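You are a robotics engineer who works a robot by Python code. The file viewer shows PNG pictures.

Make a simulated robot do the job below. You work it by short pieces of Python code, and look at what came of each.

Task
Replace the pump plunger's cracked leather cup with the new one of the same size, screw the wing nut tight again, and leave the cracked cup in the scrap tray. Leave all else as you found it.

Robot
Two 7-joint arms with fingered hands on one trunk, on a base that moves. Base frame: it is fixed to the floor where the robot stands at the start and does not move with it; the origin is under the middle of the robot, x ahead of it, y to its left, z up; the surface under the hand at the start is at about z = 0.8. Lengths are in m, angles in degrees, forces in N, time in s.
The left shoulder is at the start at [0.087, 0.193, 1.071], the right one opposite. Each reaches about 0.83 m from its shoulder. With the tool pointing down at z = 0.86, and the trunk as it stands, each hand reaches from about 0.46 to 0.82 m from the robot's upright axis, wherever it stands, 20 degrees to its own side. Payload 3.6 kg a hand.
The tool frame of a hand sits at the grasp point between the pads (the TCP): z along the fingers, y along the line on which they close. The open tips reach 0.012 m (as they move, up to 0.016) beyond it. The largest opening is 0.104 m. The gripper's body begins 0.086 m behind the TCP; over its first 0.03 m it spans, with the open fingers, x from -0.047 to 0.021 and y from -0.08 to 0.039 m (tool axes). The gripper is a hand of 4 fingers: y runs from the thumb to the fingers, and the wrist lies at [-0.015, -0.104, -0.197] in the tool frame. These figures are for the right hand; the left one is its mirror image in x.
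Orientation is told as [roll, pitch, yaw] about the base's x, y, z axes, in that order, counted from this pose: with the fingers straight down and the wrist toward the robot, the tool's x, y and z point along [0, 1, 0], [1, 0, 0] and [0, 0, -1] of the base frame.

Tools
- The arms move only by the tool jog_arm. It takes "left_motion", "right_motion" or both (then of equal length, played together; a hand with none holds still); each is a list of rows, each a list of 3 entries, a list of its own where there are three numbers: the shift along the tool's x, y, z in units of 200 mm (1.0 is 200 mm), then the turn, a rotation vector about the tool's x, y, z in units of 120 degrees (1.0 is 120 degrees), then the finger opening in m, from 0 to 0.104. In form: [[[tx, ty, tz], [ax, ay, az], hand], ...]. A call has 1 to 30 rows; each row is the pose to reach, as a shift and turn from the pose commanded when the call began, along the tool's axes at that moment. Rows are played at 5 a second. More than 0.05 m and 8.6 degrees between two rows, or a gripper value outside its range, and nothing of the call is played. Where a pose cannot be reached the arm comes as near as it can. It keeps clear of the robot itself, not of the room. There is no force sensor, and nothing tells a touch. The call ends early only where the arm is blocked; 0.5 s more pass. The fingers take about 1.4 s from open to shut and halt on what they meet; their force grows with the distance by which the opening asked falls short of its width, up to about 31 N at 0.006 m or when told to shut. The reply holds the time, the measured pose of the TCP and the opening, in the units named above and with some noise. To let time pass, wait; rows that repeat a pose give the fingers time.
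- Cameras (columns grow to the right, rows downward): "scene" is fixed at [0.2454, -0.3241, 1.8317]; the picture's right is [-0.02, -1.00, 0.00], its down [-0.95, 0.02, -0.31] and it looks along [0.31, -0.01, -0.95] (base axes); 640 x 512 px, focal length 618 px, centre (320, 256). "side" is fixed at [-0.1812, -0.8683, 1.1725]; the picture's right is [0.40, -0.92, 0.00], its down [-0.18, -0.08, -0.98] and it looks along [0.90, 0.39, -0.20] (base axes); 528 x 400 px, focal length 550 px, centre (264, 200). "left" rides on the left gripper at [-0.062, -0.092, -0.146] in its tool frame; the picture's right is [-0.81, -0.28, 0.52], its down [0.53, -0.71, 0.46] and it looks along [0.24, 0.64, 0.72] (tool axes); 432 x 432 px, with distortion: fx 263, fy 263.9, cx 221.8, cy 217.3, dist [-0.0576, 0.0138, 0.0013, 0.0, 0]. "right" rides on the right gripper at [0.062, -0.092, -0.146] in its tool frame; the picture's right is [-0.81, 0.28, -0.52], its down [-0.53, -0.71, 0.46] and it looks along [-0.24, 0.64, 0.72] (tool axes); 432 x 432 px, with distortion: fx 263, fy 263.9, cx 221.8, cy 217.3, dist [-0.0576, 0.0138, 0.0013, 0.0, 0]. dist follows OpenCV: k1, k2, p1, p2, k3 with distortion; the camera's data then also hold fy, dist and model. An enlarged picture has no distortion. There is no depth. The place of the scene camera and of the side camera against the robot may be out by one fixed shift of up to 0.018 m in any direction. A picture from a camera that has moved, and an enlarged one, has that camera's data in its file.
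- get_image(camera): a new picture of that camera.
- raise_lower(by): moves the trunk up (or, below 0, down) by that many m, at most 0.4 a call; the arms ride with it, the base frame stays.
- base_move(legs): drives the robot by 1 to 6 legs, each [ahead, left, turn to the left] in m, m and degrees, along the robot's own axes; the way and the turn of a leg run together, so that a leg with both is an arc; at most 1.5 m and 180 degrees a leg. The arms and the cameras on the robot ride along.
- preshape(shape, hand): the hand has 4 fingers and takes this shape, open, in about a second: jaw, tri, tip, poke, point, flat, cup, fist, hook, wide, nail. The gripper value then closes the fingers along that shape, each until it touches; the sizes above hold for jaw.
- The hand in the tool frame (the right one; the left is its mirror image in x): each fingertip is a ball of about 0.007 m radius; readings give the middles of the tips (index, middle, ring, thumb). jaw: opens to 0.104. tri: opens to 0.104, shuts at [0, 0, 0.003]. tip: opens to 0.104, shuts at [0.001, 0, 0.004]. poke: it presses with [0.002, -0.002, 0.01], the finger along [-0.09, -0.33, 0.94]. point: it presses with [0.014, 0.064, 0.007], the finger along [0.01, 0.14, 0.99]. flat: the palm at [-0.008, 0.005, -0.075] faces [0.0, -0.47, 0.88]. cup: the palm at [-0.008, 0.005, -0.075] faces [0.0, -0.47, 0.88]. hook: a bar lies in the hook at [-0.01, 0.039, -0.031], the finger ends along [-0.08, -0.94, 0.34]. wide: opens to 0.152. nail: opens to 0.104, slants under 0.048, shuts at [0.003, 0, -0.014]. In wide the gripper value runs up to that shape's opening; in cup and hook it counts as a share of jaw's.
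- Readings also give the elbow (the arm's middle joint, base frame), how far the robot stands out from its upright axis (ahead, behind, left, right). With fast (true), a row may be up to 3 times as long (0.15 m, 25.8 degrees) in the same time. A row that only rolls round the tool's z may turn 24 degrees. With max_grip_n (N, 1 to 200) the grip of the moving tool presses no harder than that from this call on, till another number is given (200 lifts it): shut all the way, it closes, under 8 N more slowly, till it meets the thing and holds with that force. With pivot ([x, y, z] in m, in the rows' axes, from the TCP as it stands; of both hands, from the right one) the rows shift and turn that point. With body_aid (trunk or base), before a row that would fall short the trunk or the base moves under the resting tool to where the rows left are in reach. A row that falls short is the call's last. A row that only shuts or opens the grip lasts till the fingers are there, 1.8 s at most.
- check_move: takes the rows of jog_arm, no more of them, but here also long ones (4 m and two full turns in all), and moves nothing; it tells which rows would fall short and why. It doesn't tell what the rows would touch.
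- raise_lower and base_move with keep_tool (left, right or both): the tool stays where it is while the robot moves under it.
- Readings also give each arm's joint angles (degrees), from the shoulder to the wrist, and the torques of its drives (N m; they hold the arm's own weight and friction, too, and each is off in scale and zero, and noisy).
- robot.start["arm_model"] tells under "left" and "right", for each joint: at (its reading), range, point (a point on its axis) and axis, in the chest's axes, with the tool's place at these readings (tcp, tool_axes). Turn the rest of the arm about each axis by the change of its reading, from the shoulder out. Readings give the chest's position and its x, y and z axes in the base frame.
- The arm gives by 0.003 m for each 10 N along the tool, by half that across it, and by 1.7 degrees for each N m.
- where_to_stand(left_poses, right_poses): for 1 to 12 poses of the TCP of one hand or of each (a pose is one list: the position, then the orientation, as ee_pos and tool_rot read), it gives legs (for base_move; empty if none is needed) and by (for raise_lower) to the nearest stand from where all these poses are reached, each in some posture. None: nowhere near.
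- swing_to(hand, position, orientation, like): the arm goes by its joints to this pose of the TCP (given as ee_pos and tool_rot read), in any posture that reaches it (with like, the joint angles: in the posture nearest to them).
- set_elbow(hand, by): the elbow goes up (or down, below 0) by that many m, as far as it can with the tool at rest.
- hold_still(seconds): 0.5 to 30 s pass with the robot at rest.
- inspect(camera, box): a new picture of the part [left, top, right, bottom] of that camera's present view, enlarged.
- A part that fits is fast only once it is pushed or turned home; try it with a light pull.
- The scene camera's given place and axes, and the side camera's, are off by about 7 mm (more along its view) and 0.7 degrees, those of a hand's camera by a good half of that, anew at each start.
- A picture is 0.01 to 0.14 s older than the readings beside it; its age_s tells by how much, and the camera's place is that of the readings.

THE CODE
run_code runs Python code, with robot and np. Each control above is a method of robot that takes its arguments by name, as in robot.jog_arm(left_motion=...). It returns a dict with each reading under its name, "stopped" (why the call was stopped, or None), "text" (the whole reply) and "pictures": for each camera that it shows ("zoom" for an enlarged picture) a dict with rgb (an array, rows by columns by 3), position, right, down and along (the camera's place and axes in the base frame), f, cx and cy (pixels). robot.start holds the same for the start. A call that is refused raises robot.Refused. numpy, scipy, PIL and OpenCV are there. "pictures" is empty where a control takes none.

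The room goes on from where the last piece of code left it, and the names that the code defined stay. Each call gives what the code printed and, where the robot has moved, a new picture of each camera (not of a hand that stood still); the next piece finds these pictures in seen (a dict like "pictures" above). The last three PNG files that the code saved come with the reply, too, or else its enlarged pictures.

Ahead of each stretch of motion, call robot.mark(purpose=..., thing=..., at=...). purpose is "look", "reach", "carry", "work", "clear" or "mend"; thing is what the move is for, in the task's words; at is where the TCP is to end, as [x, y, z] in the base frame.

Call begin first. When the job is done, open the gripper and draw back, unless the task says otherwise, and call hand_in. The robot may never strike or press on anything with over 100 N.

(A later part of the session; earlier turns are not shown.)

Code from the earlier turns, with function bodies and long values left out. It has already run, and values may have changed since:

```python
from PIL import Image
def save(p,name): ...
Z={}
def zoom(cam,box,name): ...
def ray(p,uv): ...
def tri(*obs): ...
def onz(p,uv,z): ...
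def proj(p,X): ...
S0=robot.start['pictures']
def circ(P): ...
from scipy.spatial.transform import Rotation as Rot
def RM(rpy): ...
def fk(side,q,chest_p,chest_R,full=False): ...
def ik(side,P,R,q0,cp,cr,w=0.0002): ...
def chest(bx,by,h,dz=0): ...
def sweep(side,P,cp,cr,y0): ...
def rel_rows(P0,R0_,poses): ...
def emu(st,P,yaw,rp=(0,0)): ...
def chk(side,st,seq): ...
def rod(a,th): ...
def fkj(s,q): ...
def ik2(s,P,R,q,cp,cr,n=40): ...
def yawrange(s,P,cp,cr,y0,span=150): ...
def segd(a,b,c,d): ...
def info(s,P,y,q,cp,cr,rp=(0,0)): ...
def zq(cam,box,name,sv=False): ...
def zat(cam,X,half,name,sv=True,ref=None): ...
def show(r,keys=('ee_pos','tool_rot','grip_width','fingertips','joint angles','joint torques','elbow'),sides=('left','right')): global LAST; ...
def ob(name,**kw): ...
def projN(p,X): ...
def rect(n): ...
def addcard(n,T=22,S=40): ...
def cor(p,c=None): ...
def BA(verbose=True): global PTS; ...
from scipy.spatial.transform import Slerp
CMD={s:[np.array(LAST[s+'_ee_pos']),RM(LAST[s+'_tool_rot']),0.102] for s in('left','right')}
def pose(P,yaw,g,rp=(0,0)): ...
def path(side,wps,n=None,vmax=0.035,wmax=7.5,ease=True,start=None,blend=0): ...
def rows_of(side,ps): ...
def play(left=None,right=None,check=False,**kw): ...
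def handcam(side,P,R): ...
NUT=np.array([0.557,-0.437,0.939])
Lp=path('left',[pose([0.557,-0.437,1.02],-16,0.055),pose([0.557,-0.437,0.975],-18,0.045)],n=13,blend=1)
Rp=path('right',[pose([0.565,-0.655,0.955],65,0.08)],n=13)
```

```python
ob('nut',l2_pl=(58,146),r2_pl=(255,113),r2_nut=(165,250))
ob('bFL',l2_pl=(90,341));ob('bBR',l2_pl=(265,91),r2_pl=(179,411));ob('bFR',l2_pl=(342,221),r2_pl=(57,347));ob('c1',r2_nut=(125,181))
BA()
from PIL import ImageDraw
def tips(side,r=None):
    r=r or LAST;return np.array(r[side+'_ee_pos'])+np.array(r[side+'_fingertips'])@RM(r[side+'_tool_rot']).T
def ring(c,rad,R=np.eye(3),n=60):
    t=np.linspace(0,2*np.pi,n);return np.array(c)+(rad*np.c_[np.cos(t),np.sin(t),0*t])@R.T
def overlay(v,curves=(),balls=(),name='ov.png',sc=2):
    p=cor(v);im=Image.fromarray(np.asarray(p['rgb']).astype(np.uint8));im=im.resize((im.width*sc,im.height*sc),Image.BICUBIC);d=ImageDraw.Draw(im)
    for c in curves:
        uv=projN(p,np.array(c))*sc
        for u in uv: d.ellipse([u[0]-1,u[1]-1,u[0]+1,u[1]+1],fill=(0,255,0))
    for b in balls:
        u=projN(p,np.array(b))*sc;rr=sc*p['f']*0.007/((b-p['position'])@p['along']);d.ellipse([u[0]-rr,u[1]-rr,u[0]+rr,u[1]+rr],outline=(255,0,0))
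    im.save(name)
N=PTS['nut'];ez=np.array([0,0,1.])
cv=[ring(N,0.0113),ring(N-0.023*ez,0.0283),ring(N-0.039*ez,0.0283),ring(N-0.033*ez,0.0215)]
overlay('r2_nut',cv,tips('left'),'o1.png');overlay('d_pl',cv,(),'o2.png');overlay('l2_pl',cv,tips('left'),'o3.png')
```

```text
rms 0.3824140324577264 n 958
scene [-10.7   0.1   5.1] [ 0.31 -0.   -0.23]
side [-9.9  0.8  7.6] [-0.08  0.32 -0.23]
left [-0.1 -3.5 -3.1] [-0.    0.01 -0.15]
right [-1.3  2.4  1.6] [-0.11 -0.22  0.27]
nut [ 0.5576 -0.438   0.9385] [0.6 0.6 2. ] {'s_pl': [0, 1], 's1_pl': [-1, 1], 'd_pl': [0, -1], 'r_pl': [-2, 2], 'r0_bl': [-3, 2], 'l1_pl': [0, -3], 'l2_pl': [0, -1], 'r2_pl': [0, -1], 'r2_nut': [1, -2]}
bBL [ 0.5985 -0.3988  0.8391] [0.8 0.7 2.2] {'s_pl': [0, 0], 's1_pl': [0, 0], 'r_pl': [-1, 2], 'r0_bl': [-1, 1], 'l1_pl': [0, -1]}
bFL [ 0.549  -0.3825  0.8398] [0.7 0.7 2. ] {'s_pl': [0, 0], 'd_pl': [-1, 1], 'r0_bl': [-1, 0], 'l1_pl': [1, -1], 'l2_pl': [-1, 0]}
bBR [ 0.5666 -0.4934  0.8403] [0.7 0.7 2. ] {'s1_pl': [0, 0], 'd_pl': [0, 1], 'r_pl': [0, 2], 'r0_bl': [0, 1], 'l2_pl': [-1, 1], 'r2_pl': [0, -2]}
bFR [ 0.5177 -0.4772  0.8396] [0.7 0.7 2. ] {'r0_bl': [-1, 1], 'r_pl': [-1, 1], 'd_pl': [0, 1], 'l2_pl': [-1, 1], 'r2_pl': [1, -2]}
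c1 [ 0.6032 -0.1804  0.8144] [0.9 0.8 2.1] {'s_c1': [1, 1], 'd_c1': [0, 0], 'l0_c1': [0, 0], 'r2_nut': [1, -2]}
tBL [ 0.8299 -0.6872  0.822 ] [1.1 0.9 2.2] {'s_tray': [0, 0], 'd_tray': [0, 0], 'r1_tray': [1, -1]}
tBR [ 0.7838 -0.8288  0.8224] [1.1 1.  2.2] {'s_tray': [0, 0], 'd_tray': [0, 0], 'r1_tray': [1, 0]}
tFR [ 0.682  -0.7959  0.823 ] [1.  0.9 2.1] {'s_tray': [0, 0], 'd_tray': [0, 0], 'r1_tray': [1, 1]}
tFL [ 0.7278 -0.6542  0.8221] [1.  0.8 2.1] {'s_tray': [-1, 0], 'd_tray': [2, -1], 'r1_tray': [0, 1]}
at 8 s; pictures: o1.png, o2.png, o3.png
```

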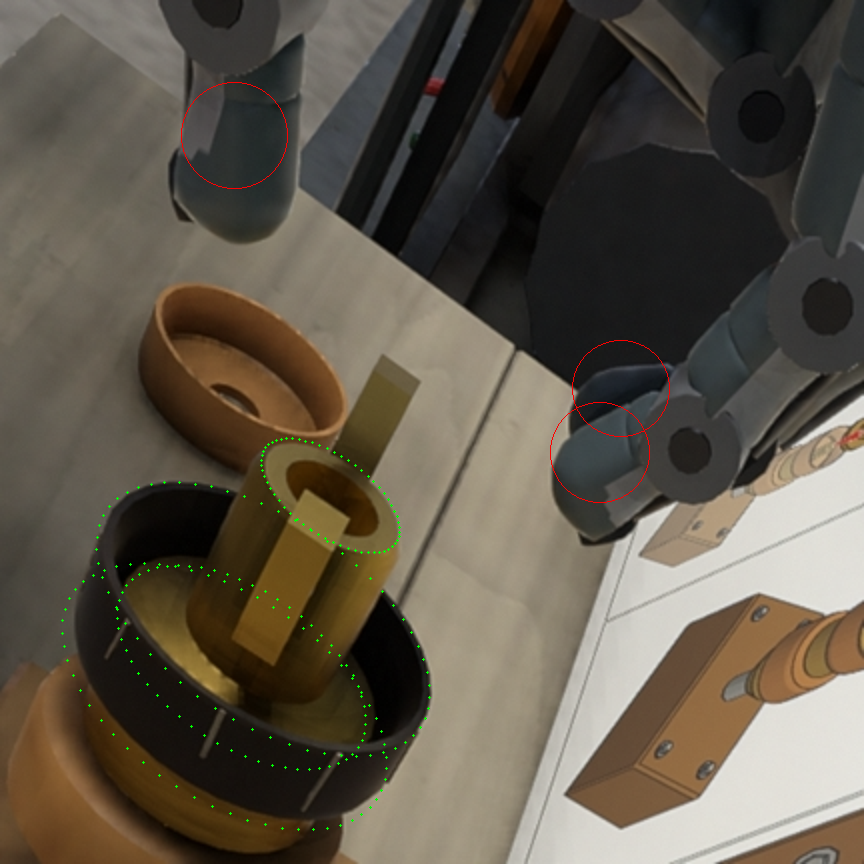

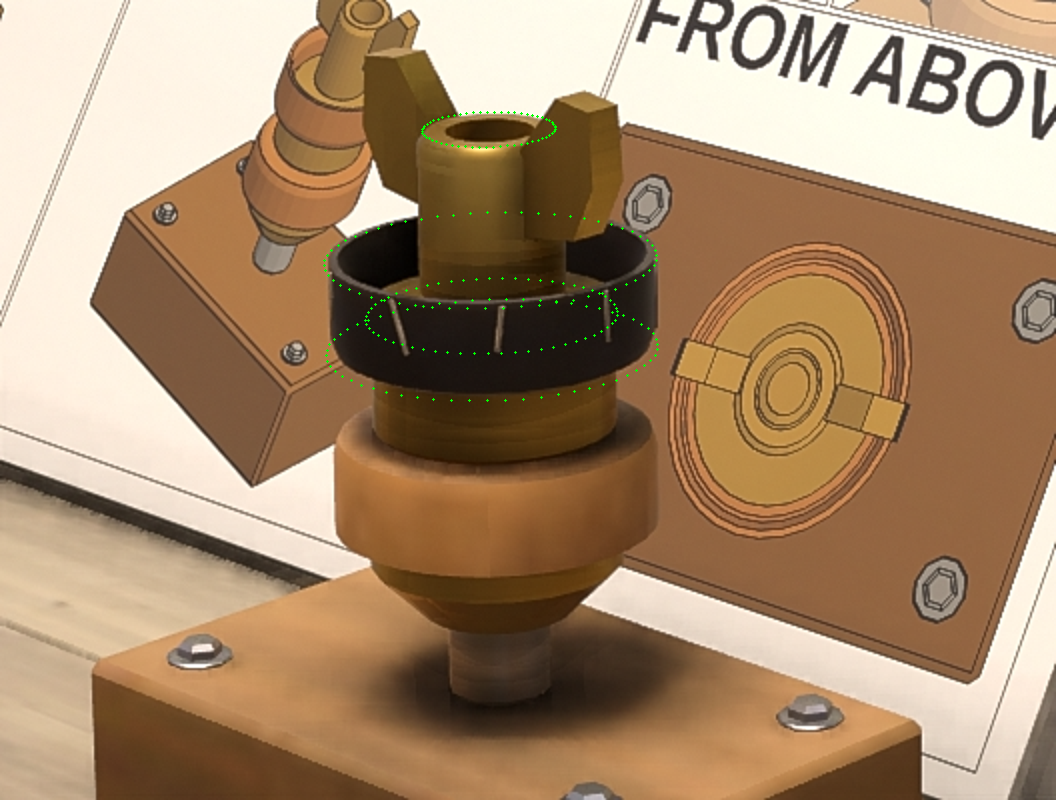

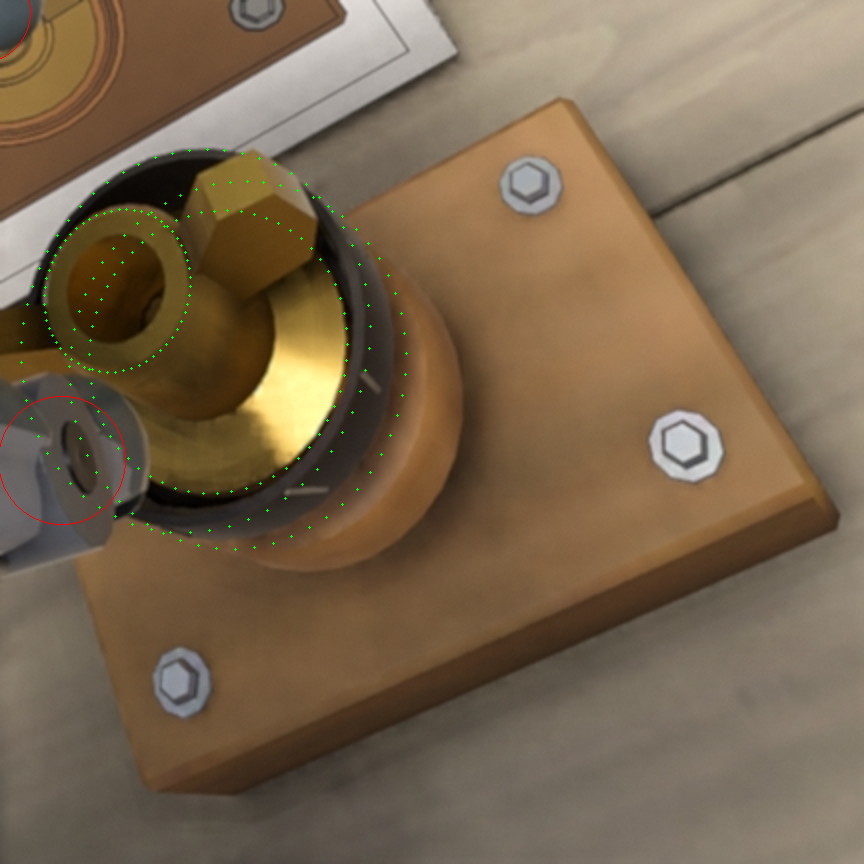

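```python
AX=np.array([0.5574,-0.4380])
robot.mark(purpose='reach',thing='wing nut',at=[AX[0],AX[1],0.935])
Lp=path('left',[pose([*AX,0.935],-18,0.04)],n=5)
Lp+= [pose([*AX,0.935],-18,0.0)]
r=play(Lp)
print(tips('left'))
zq('right',[150,40,240,130],'g1r',True);zq('side',[165,210,250,274],'g1d',True);zq('left',[170,190,300,320],'g1l',True)
```

```text
left off by mm [-0.2 -0.6 -0.8] deg [0.22 0.03 0.1 ]
NOTE ["left joints allow a turn about the tool's z of: [160.0, -90.0]"]
t 11.2 stopped None
  left ee_pos [0.5572, -0.4386, 0.9342]
  left tool_rot [0.2, 0.1, -17.9]
  left grip_width 0.016
  left fingertips [[-0.0079, 0.0121, 0.0044], [0.0083, 0.0119, 0.0038], [0.0254, -0.0058, -0.0587], [-0.0002, -0.0185, 0.0041]]
  left joint angles [134.0, 6.8, -87.0, 108.4, 63.6, -87.5, 84.8]
  left joint torques [14.14, 0.08, 6.88, 0.1, -0.53, 0.01, -0.01]
  left elbow [0.4954, -0.1036, 1.1234]
[[ 0.5663 -0.4498  0.9298]
 [ 0.5711 -0.4343  0.9304]
 [ 0.5595 -0.4129  0.993 ]
 [ 0.5395 -0.4331  0.9301]]
at 11 s; pictures: scene, left, side, g1r.png, g1d.png, g1l.png
```

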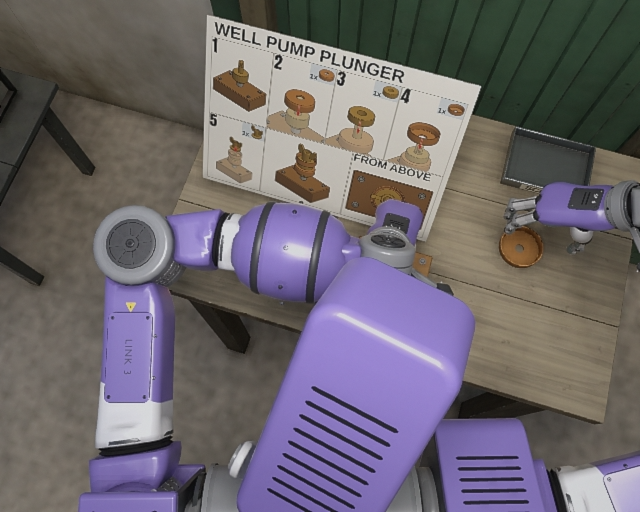

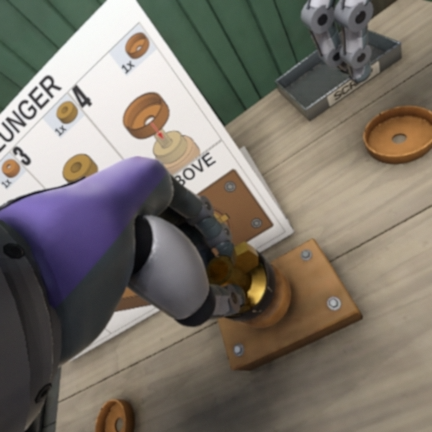

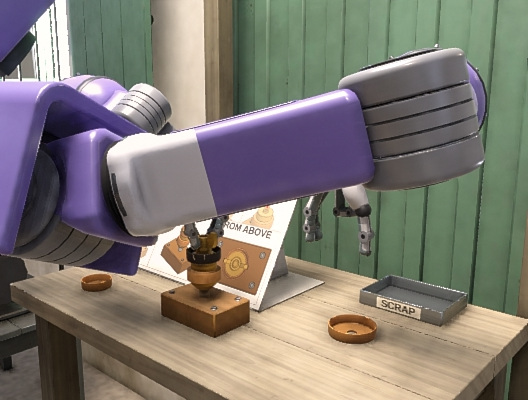

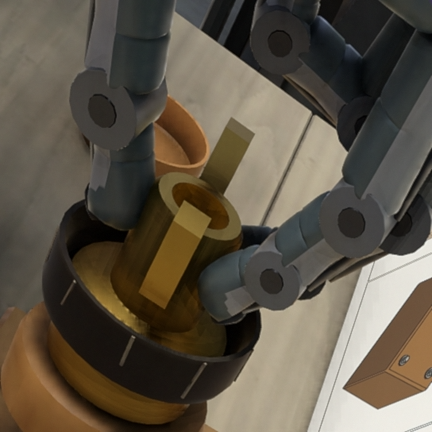

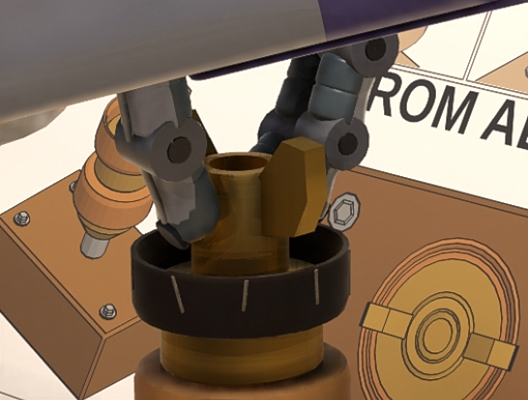

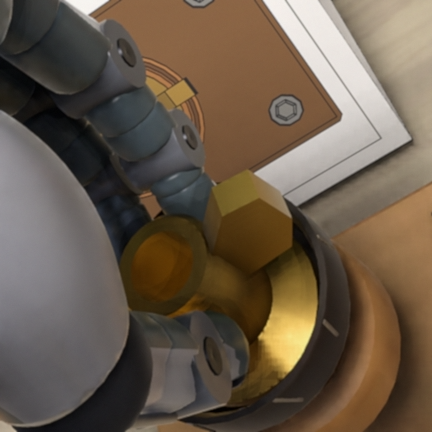

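```python
cv=[ring(N,0.0113),ring(N-0.023*ez,0.0283),np.linspace(N,N-0.035*ez,15)]
overlay('g1r',cv,tips('left'),'o1.png');overlay('g1d',cv,tips('left'),'o2.png');overlay('g1l',cv,tips('left'),'o3.png')
print(Z['g1r']['position'],Z['r2_nut']['position'],Z['g1l']['position'])
```

```text
[ 0.4703 -0.7128  1.1021] [ 0.4704 -0.7131  1.1024] [ 0.4512 -0.4698  1.0792]
at 11 s; pictures: o1.png, o2.png, o3.png
```

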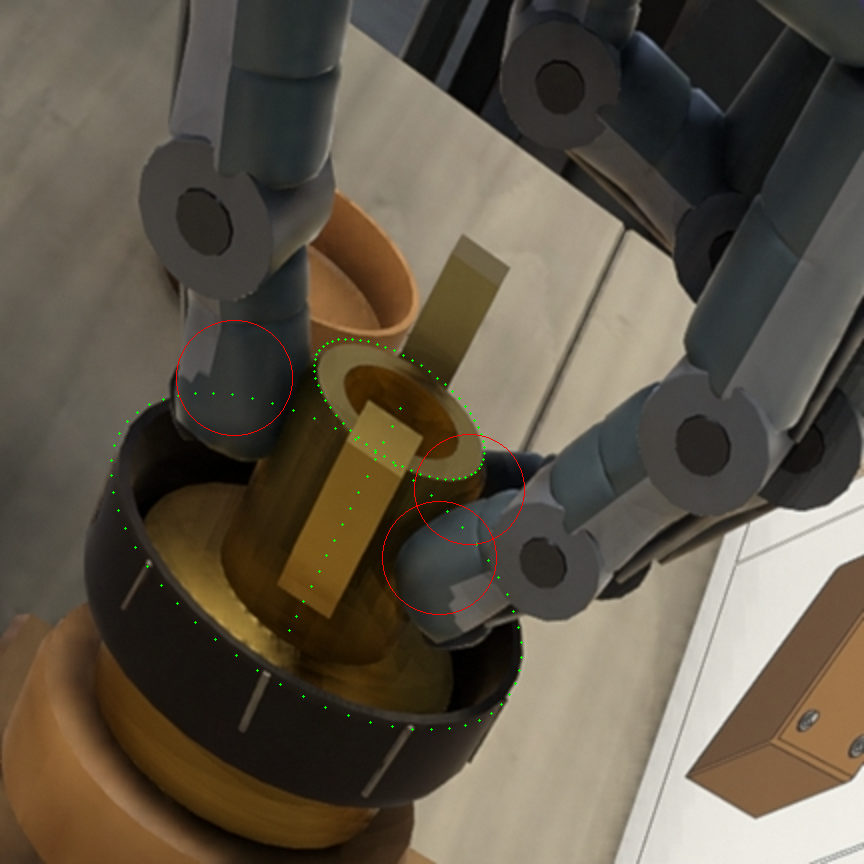

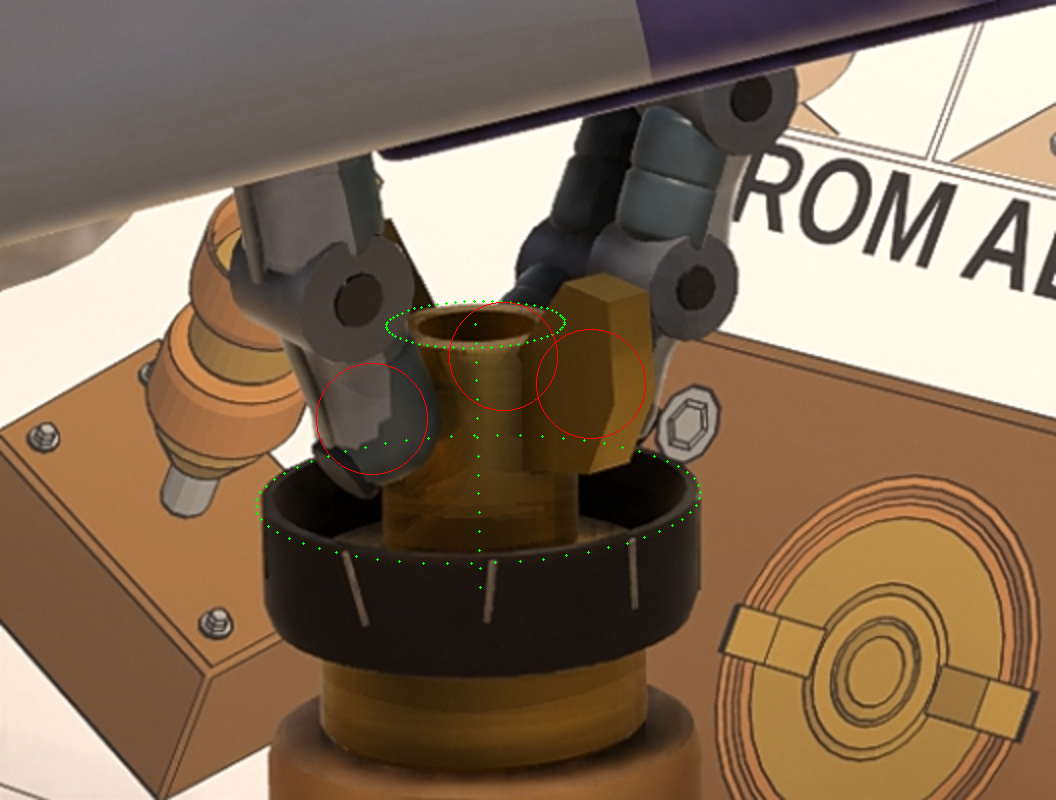

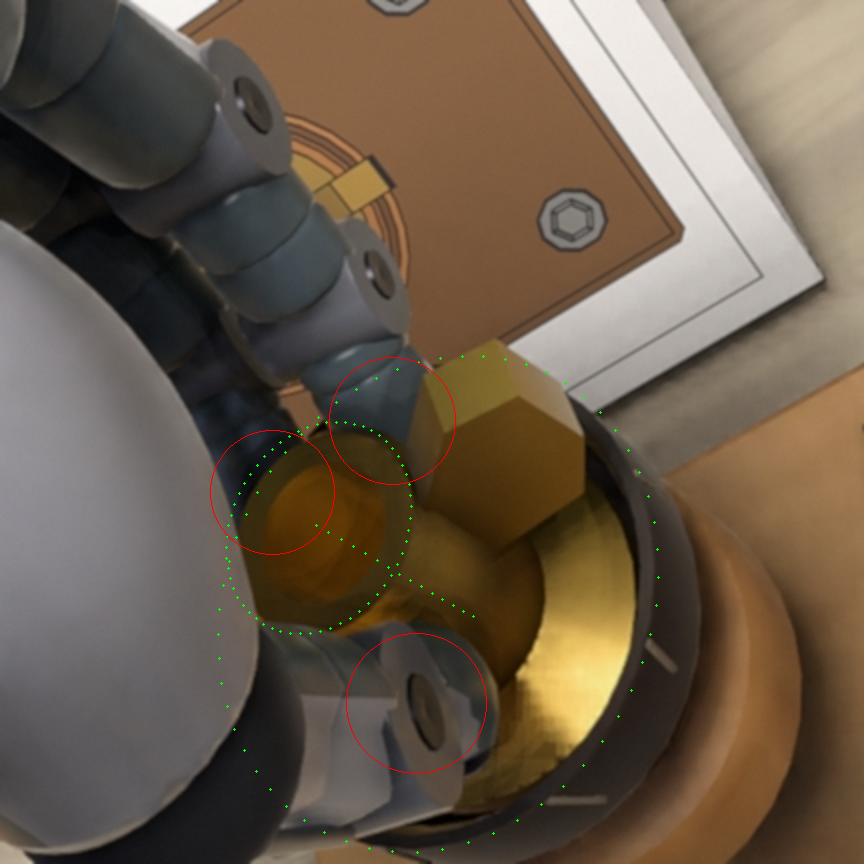

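```python
AX=np.array([0.5561,-0.4382])
def yaw_of(R): return np.degrees(np.arctan2(R[1,1],R[0,1]))
def arc(side,dyaw,dz,g,step=12,start=None,ax=None,n=None,to=None):
    """turn about the stud's upright axis; 'to' lets the TCP drift onto a given xy by the end"""
    P,R,g0=start or CMD[side];ax=AX if ax is None else ax
    n=n or max(2,int(np.ceil(abs(dyaw)/step*1.15)));t=np.arange(1,n+1)/n;a=0.13
    u=np.where(t<a,t*t/(2*a),np.where(t>1-a,(1-a)-(1-t)**2/(2*a),t-a/2))/(1-a)
    c=np.r_[ax,0];out=[]
    for x in u:
        Rz=Rot.from_euler('z',dyaw*x,degrees=True).as_matrix()
        Q=c+Rz@(P-c)+ez*dz*x
        if to is not None: Q[:2]=Q[:2]*(1-x)+np.array(to)*x
        out.append((Q,Rz@R,g))
    return out
robot.mark(purpose='work',thing='wing nut',at=[AX[0],AX[1],0.9355])
r=play(arc('left',58,0.0005,0.0,step=8))
zq('right',[150,40,240,130],'g2r',True);zq('side',[165,210,250,274],'g2d',True);zq('left',[170,190,300,320],'g2l',True)
```

```text
left off by mm [ 1.2 -0.3  0.8] deg [ 0.42 -0.04  0.  ]
NOTE ["left joints allow a turn about the tool's z of: [220.0, -30.0]"]
t 13.5 stopped None
  left ee_pos [0.5578, -0.4373, 0.9363]
  left tool_rot [0.3, -0.3, 40.0]
  left grip_width 0.0125
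  left fingertips [[-0.0055, 0.0131, 0.0039], [0.0103, 0.0111, 0.0035], [0.025, -0.0036, -0.0658], [-0.0043, -0.0177, 0.0021]]
  left joint angles [139.0, -11.7, -93.0, 86.4, 78.8, -112.2, 133.2]
  left joint torques [13.0, 1.47, 6.51, 0.67, 0.1, -0.3, -0.05]
  left elbow [0.4754, -0.2043, 1.1508]
at 13 s; pictures: scene, left, side, g2r.png, g2d.png, g2l.png
```

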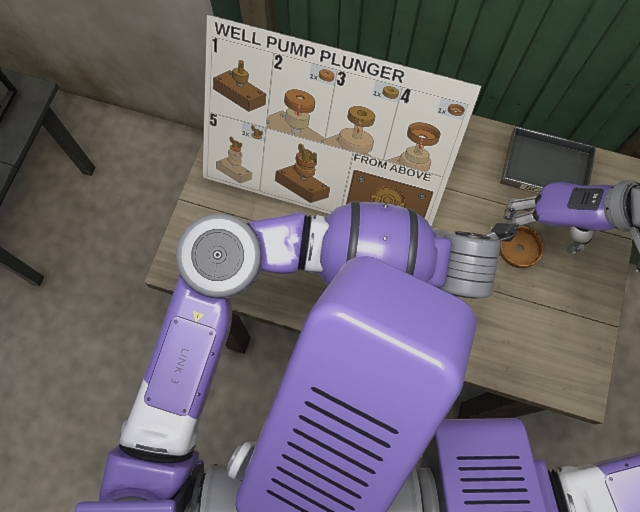

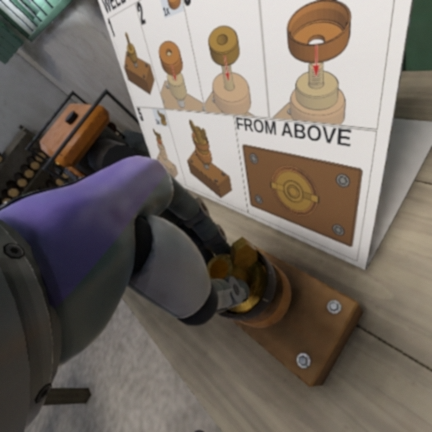

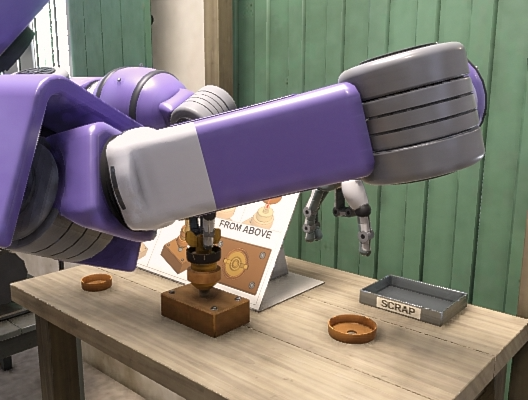

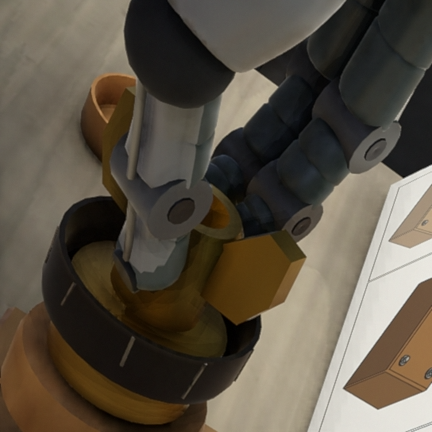

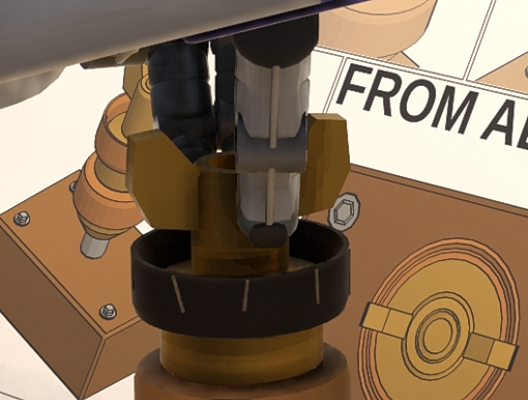

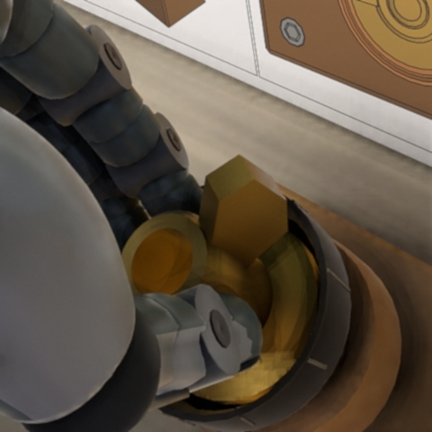

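```python
def wingmodel(top,yaw,R=np.eye(3)):
    prof=np.array([(0.0118,0),(0.021,0.009),(0.0275,0.009),(0.029,-0.002),(0.023,-0.018),(0.0118,-0.018),(0.0118,0)])
    a=np.radians(yaw);u=np.array([-np.sin(a),np.cos(a),0]);w=np.array([np.cos(a),np.sin(a),0]);cs=[]
    for sg in(1,-1):
        for t in(0.0035,-0.0035):
            P=np.array([sg*r*u+z*ez+t*w for r,z in prof])@R.T+top
            cs+= [np.linspace(P[i],P[i+1],8) for i in range(len(P)-1)]
    return cs+[ring(top,0.0113,R),ring(top-0.0305*R[:,2],0.0215,R)]
for i,b in enumerate([[100,0,240,140],[240,0,400,160],[230,110,380,260]]): zq('left',b,'l3_%d'%i);print(addcard('l3_%d'%i))
zq('left',[260,280,370,390],'l3_b',True)
print({n:np.round(projN(cor('l3_b'),PTS[n])).tolist() for n in('bBR','bFR')})
overlay('g2r',wingmodel(N+0.0003*ez,30),(),'o1.png');overlay('g1r',wingmodel(N,-18),(),'o2.png')
```

```text
(19, array([-3.4,  7.8]))
(7, array([-11.9,   5.9]))
(9, array([-11.9,   4.7]))
{'bBR': [291.0, 102.0], 'bFR': [175.0, 309.0]}
at 13 s; pictures: l3_b.png, o1.png, o2.png
```

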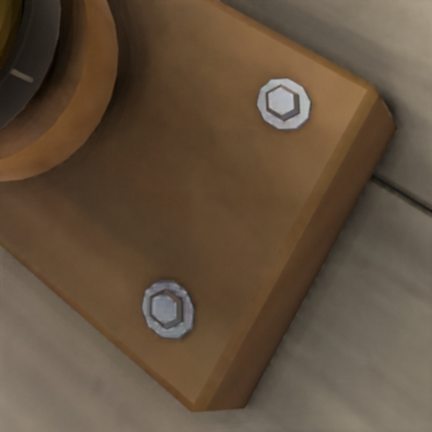

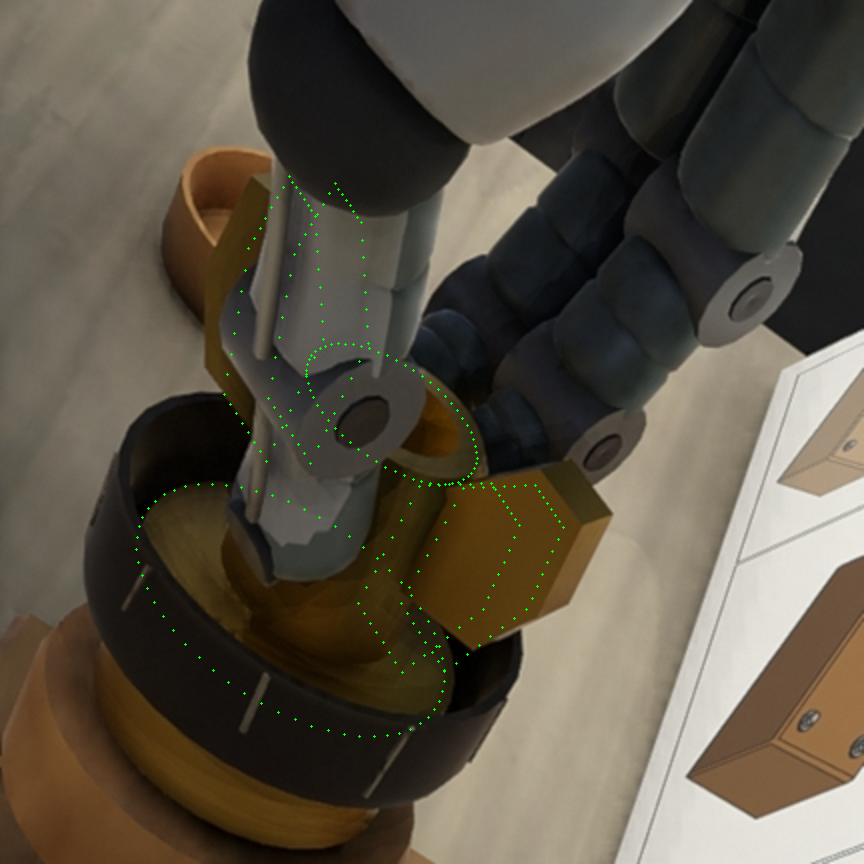

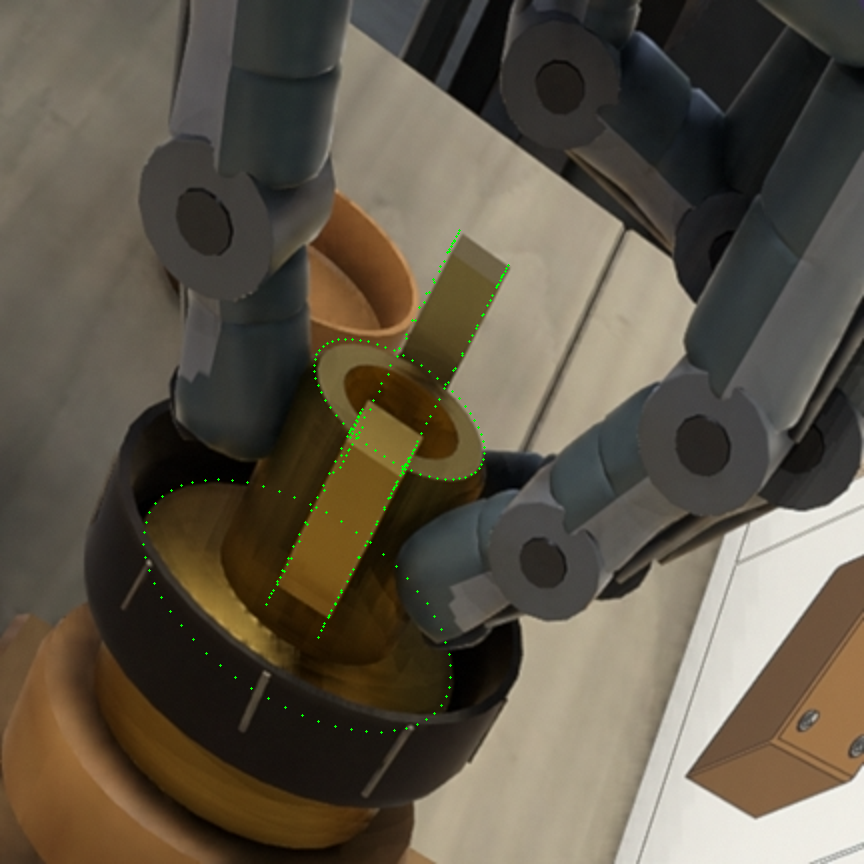

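```python
ob('bBR',l3_b=(283,102));ob('bFR',l3_b=(166,308))
BA()
N=PTS['nut'].copy()
RFIX={k:Z['g1r'][k] for k in('position','right','down','along')}
def fixr(n): Z[n].update(RFIX)
from scipy.ndimage import map_coordinates,gaussian_filter
def edgefield(v,s=1.2):
    im=np.asarray(Z[v]['rgb']).astype(float)**0.6
    return [(gaussian_filter(im[...,c],s,order=(0,1)),gaussian_filter(im[...,c],s,order=(1,0))) for c in range(3)]
def escore(p,E,curves):
    U=[];Nn=[]
    for c in curves:
        uv=projN(p,c)-0.5;d=np.diff(uv,axis=0);U.append((uv[1:]+uv[:-1])/2);Nn.append(np.c_[-d[:,1],d[:,0]])
    U=np.vstack(U);Nn=np.vstack(Nn);L=np.linalg.norm(Nn,axis=1)+1e-9;Nn/=L[:,None];t=0
    for gx_,gy_ in E:
        t=t+(map_coordinates(gx_,U.T[::-1],order=1)*Nn[:,0]+map_coordinates(gy_,U.T[::-1],order=1)*Nn[:,1])**2
    return (np.minimum(np.sqrt(t),0.8)*L).sum()/L.sum()
def fitnut(views,yaws,dzs,top=None):
    top=N if top is None else top
    D=[(cor(v),edgefield(v)) for v in views];best=[]
    for y in yaws:
        m=wingmodel(top,y)
        for dz in dzs:
            mm=[c+dz*ez for c in m];best.append((sum(escore(p,E,mm) for p,E in D),y,dz))
    best.sort(reverse=True);return [(round(float(a),3),float(b),round(float(c)*1000,2)) for a,b,c in best[:3]]
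fixr('g2r')
print(fitnut(['g1r'],np.arange(-24,-12,1),np.arange(-0.001,0.0015,0.00025)))
b=fitnut(['g2r'],np.arange(36,62,1),np.arange(-0.001,0.0025,0.00025));print(b)
overlay('g2r',wingmodel(N+b[0][2]/1000*ez,b[0][1]),(),'o1.png');overlay('g2d',wingmodel(N+b[0][2]/1000*ez,b[0][1]),(),'o2.png')
```

```text
rms 0.3782222630973105 n 1038
scene [-10.3   0.6   5. ] [ 0.28 -0.04 -0.25]
side [-9.9  1.2  7.1] [-0.07  0.27 -0.2 ]
left [ 0.4 -3.2 -4.1] [-0.08 -0.01 -0.15]
right [-1.8  2.6  1. ] [-0.1  -0.25  0.25]
nut [ 0.5565 -0.4377  0.9386] [0.5 0.5 2. ] {'s_pl': [0, 1], 's1_pl': [-1, 1], 'd_pl': [0, -1], 'r_pl': [-1, 3], 'r0_bl': [-2, 3], 'l1_pl': [-2, -3], 'l2_pl': [-1, -1], 'r2_pl': [0, -2], 'r2_nut': [0, -4]}
bBL [ 0.5972 -0.3984  0.8394] [0.7 0.6 2.2] {'s_pl': [0, 0], 's1_pl': [0, 0], 'r_pl': [-1, 3], 'r0_bl': [-1, 2], 'l1_pl': [-2, -1]}
bFL [ 0.5478 -0.3822  0.84  ] [0.6 0.6 2.1] {'s_pl': [0, 0], 'd_pl': [-1, 1], 'r0_bl': [0, 1], 'l1_pl': [-1, -1], 'l2_pl': [-1, 0]}
bBR [ 0.5657 -0.4932  0.8401] [0.6 0.6 2. ] {'s1_pl': [0, 0], 'd_pl': [1, 2], 'r_pl': [0, 3], 'r0_bl': [0, 2], 'l2_pl': [-2, 1], 'r2_pl': [0, -3], 'l3_b': [3, 0]}
bFR [ 0.5166 -0.4769  0.8397] [0.6 0.6 2. ] {'r0_bl': [-1, 2], 'r_pl': [0, 3], 'd_pl': [0, 1], 'l2_pl': [-1, 1], 'r2_pl': [1, -4], 'l3_b': [3, 1]}
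c1 [ 0.6018 -0.1802  0.8147] [0.7 0.7 2.1] {'s_c1': [1, 1], 'd_c1': [0, 0], 'l0_c1': [-1, 1], 'r2_nut': [1, -3]}
tBL [ 0.8287 -0.6866  0.822 ] [1.  0.8 2.2] {'s_tray': [0, 0], 'd_tray': [0, 0], 'r1_tray': [1, 0]}
tBR [ 0.7828 -0.8281  0.8222] [1.  0.9 2.2] {'s_tray': [0, 0], 'd_tray': [0, 0], 'r1_tray': [1, 1]}
tFR [ 0.6811 -0.7953  0.8229] [0.9 0.8 2.1] {'s_tray': [0, 0], 'd_tray': [-1, 0], 'r1_tray': [1, 1]}
tFL [ 0.7267 -0.6537  0.8221] [0.9 0.7 2.1] {'s_tray': [-1, 0], 'd_tray': [2, -1], 'r1_tray': [0, 2]}
[(0.481, -17.0, -1.0), (0.476, -17.0, -0.75), (0.47, -16.0, -1.0)]
[(0.426, 52.0, -0.5), (0.419, 52.0, -0.75), (0.418, 51.0, -0.75)]
at 13 s; pictures: o1.png, o2.png
```

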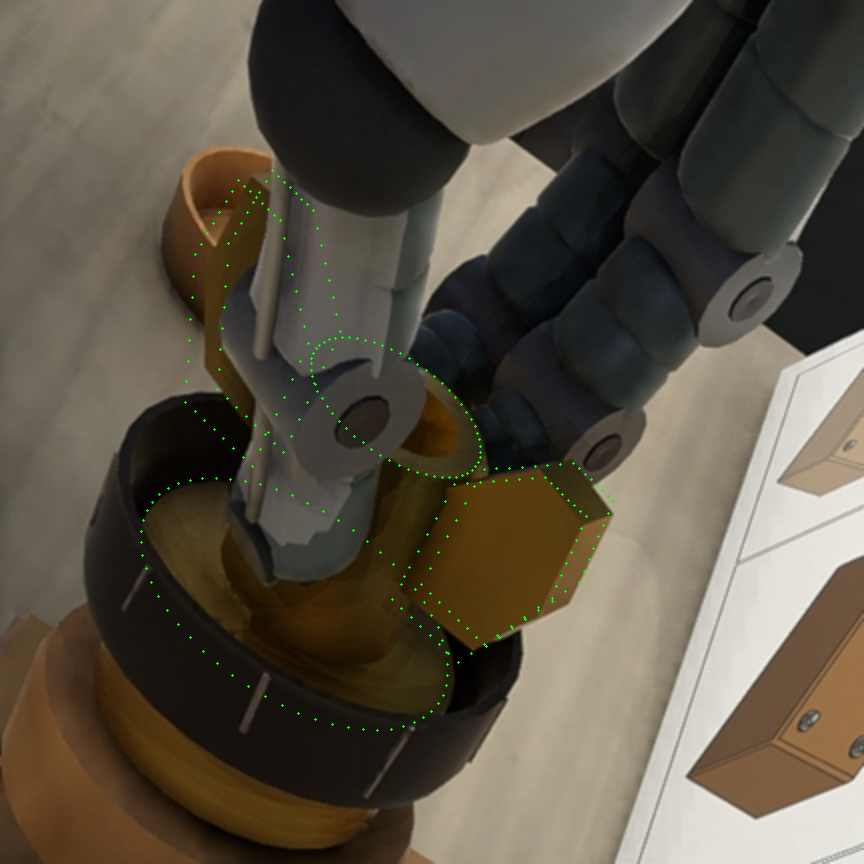

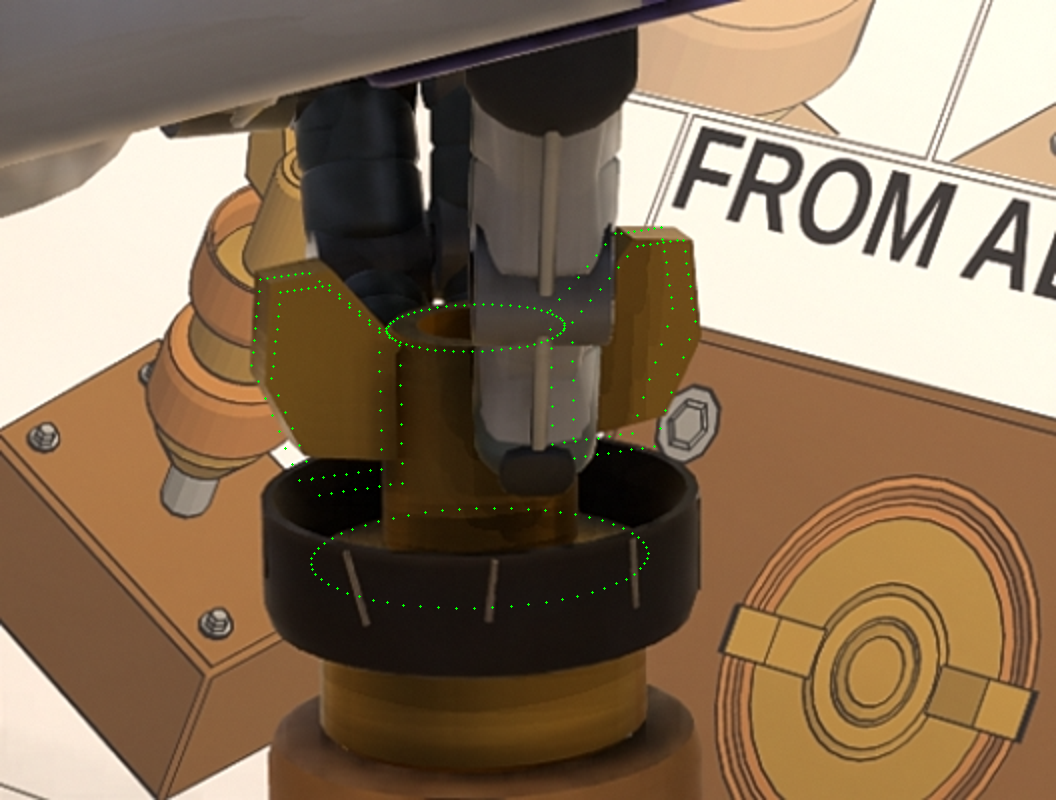

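```python
def wingmodel(top,yaw,R=np.eye(3)):
    prof=np.array([(0.0122,0),(0.0215,0.0097),(0.028,0.0097),(0.0297,-0.002),(0.0232,-0.014),(0.0122,-0.0155),(0.0122,0)])
    a=np.radians(yaw);u=np.array([-np.sin(a),np.cos(a),0]);w=np.array([np.cos(a),np.sin(a),0]);cs=[]
    for sg in(1,-1):
        for t in(0.0035,-0.0035):
            P=np.array([sg*r*u+z*ez+t*w for r,z in prof])@R.T+top
            cs+= [np.linspace(P[i],P[i+1],8) for i in range(len(P)-1)]
    return cs+[ring(top,0.0113,R),ring(top-0.0305*R[:,2],0.0215,R)]
AX=np.array([0.5560,-0.4379])
def yawrows(y0,y1,z0,z1,g,n,a=0.15,xy=None):
    xy=AX if xy is None else xy
    t=np.arange(1,n+1)/n;u=np.where(t<a,t*t/(2*a),np.where(t>1-a,(1-a)-(1-t)**2/(2*a),t-a/2))/(1-a)
    return [pose([*xy,z0+(z1-z0)*x],y0+(y1-y0)*x,g) for x in u]
def regrip(y0,y1,z,gopen=0.074):
    """let go, roll back past the wings, close again; the fingers open and close during the ends of the roll"""
    P,R,_=CMD['left'];rows=[(P,R,0.05)]
    sg=np.sign(y1-y0)
    rows+=[pose([*AX,z],y0+sg*6,gopen)]
    m=yawrows(y0+sg*6,y1,z,z,gopen,9,a=0.15)
    m[-1]=m[-1][:2]+(0.045,)
    return rows+m+[m[-1][:2]+(0.0,)]
def look(tag,sv=True):
    zq('right',[150,35,240,125],tag+'r',sv);fixr(tag+'r');zq('side',[165,210,250,274],tag+'d',sv)
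robot.mark(purpose='work',thing='wing nut',at=[AX[0],AX[1],0.9355])
rows=regrip(40,-130,0.9355)
print([round(yaw_of(x[1])) for x in rows])
r=play(rows,max_grip_n=12)
look('h1');zq('left',[170,190,300,320],'h1l',True)
```

```text
[40, 34, 26, 6, -16, -37, -59, -80, -102, -122, -130, -130]
left off by mm [ 0.5 -0.4  0.8] deg [0.19 0.23 0.1 ]
NOTE ["left joints allow a turn about the tool's z of: [50.0, -200.0]"]
t 19.2 stopped None
  left ee_pos [0.5565, -0.4383, 0.9363]
  left tool_rot [-0.3, 0.0, -129.9]
  left grip_width 0.0155
  left fingertips [[-0.0091, 0.013, 0.0037], [0.0088, 0.0137, 0.0039], [0.0254, -0.0067, -0.0608], [0.0002, -0.0175, 0.0027]]
  left joint angles [123.0, 4.0, -75.7, 71.8, 116.9, -85.1, -60.1]
  left joint torques [17.02, -1.21, 6.75, 0.81, 0.81, 0.62, -0.02]
  left elbow [0.4988, -0.1194, 1.0683]
at 19 s; pictures: scene, left, side, h1r.png, h1d.png, h1l.png
```

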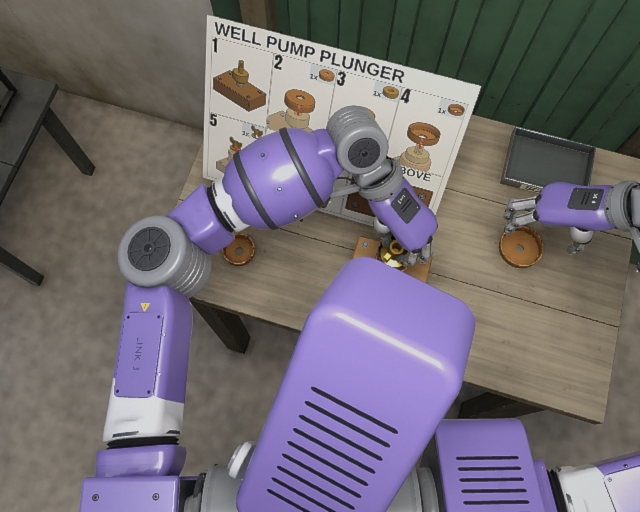

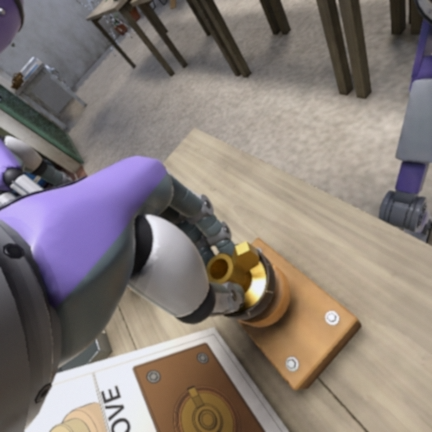

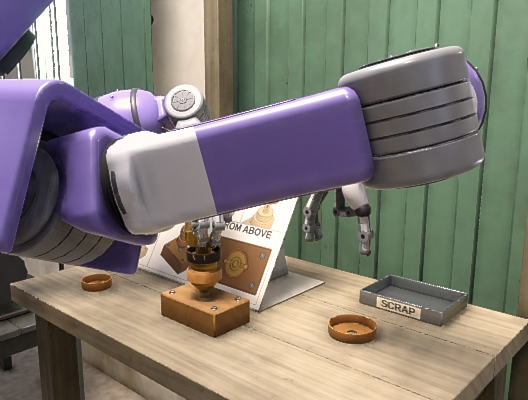

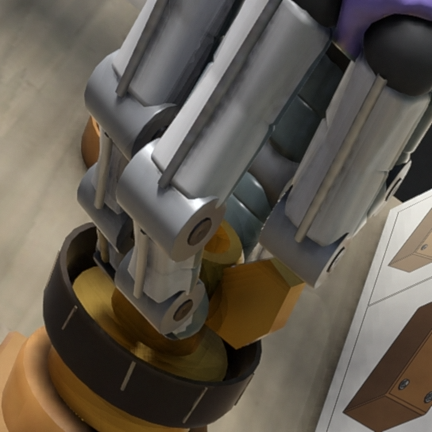

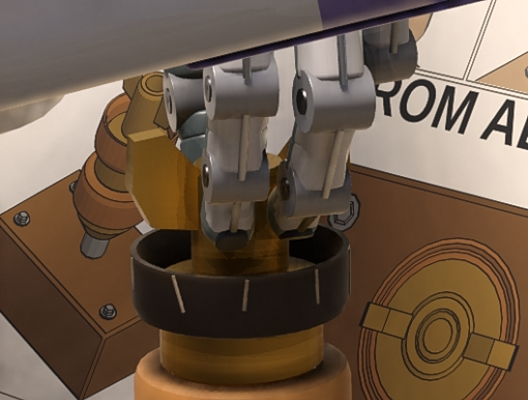

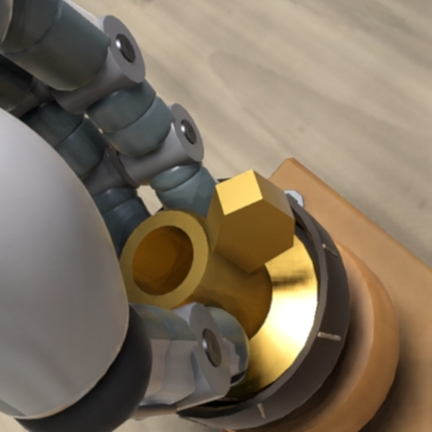

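```python
zq('left',[260,290,370,400],'l4_b',True)
print({n:np.round(projN(cor('l4_b'),PTS[n])).tolist() for n in('bBL','bFL')})
robot.mark(purpose='work',thing='wing nut',at=[AX[0],AX[1],0.9375])
r=play(yawrows(-130,45,0.9355,0.9375,0.0,13))
look('h2')
b=fitnut(['h2r','h2d'],np.arange(30,66,1.5),np.arange(-0.001,0.005,0.00025));print(b)
```

```text
{'bBL': [122.0, 287.0], 'bFL': [273.0, 110.0]}
left off by mm [0.9 0.5 0.6] deg [-0.14 -0.28 -0.1 ]
NOTE ["left joints allow a turn about the tool's z of: [230.0, -20.0]"]
t 22.2 stopped None
  left ee_pos [0.5569, -0.4374, 0.9381]
  left tool_rot [-0.3, -0.1, 44.9]
  left grip_width 0.0156
  left fingertips [[-0.0083, 0.0124, 0.0046], [0.0084, 0.0147, 0.004], [0.0249, -0.0049, -0.0662], [0.001, -0.0163, 0.003]]
  left joint angles [143.0, -13.2, -95.8, 83.7, 84.6, -110.4, 137.1]
  left joint torques [14.85, 2.06, 7.02, -1.71, -0.68, -0.26, 0.14]
  left elbow [0.468, -0.2131, 1.164]
[(0.835, 33.0, 0.75), (0.828, 33.0, 0.5), (0.826, 34.5, 0.5)]
at 22 s; pictures: scene, left, side, l4_b.png, h2r.png, h2d.png
```

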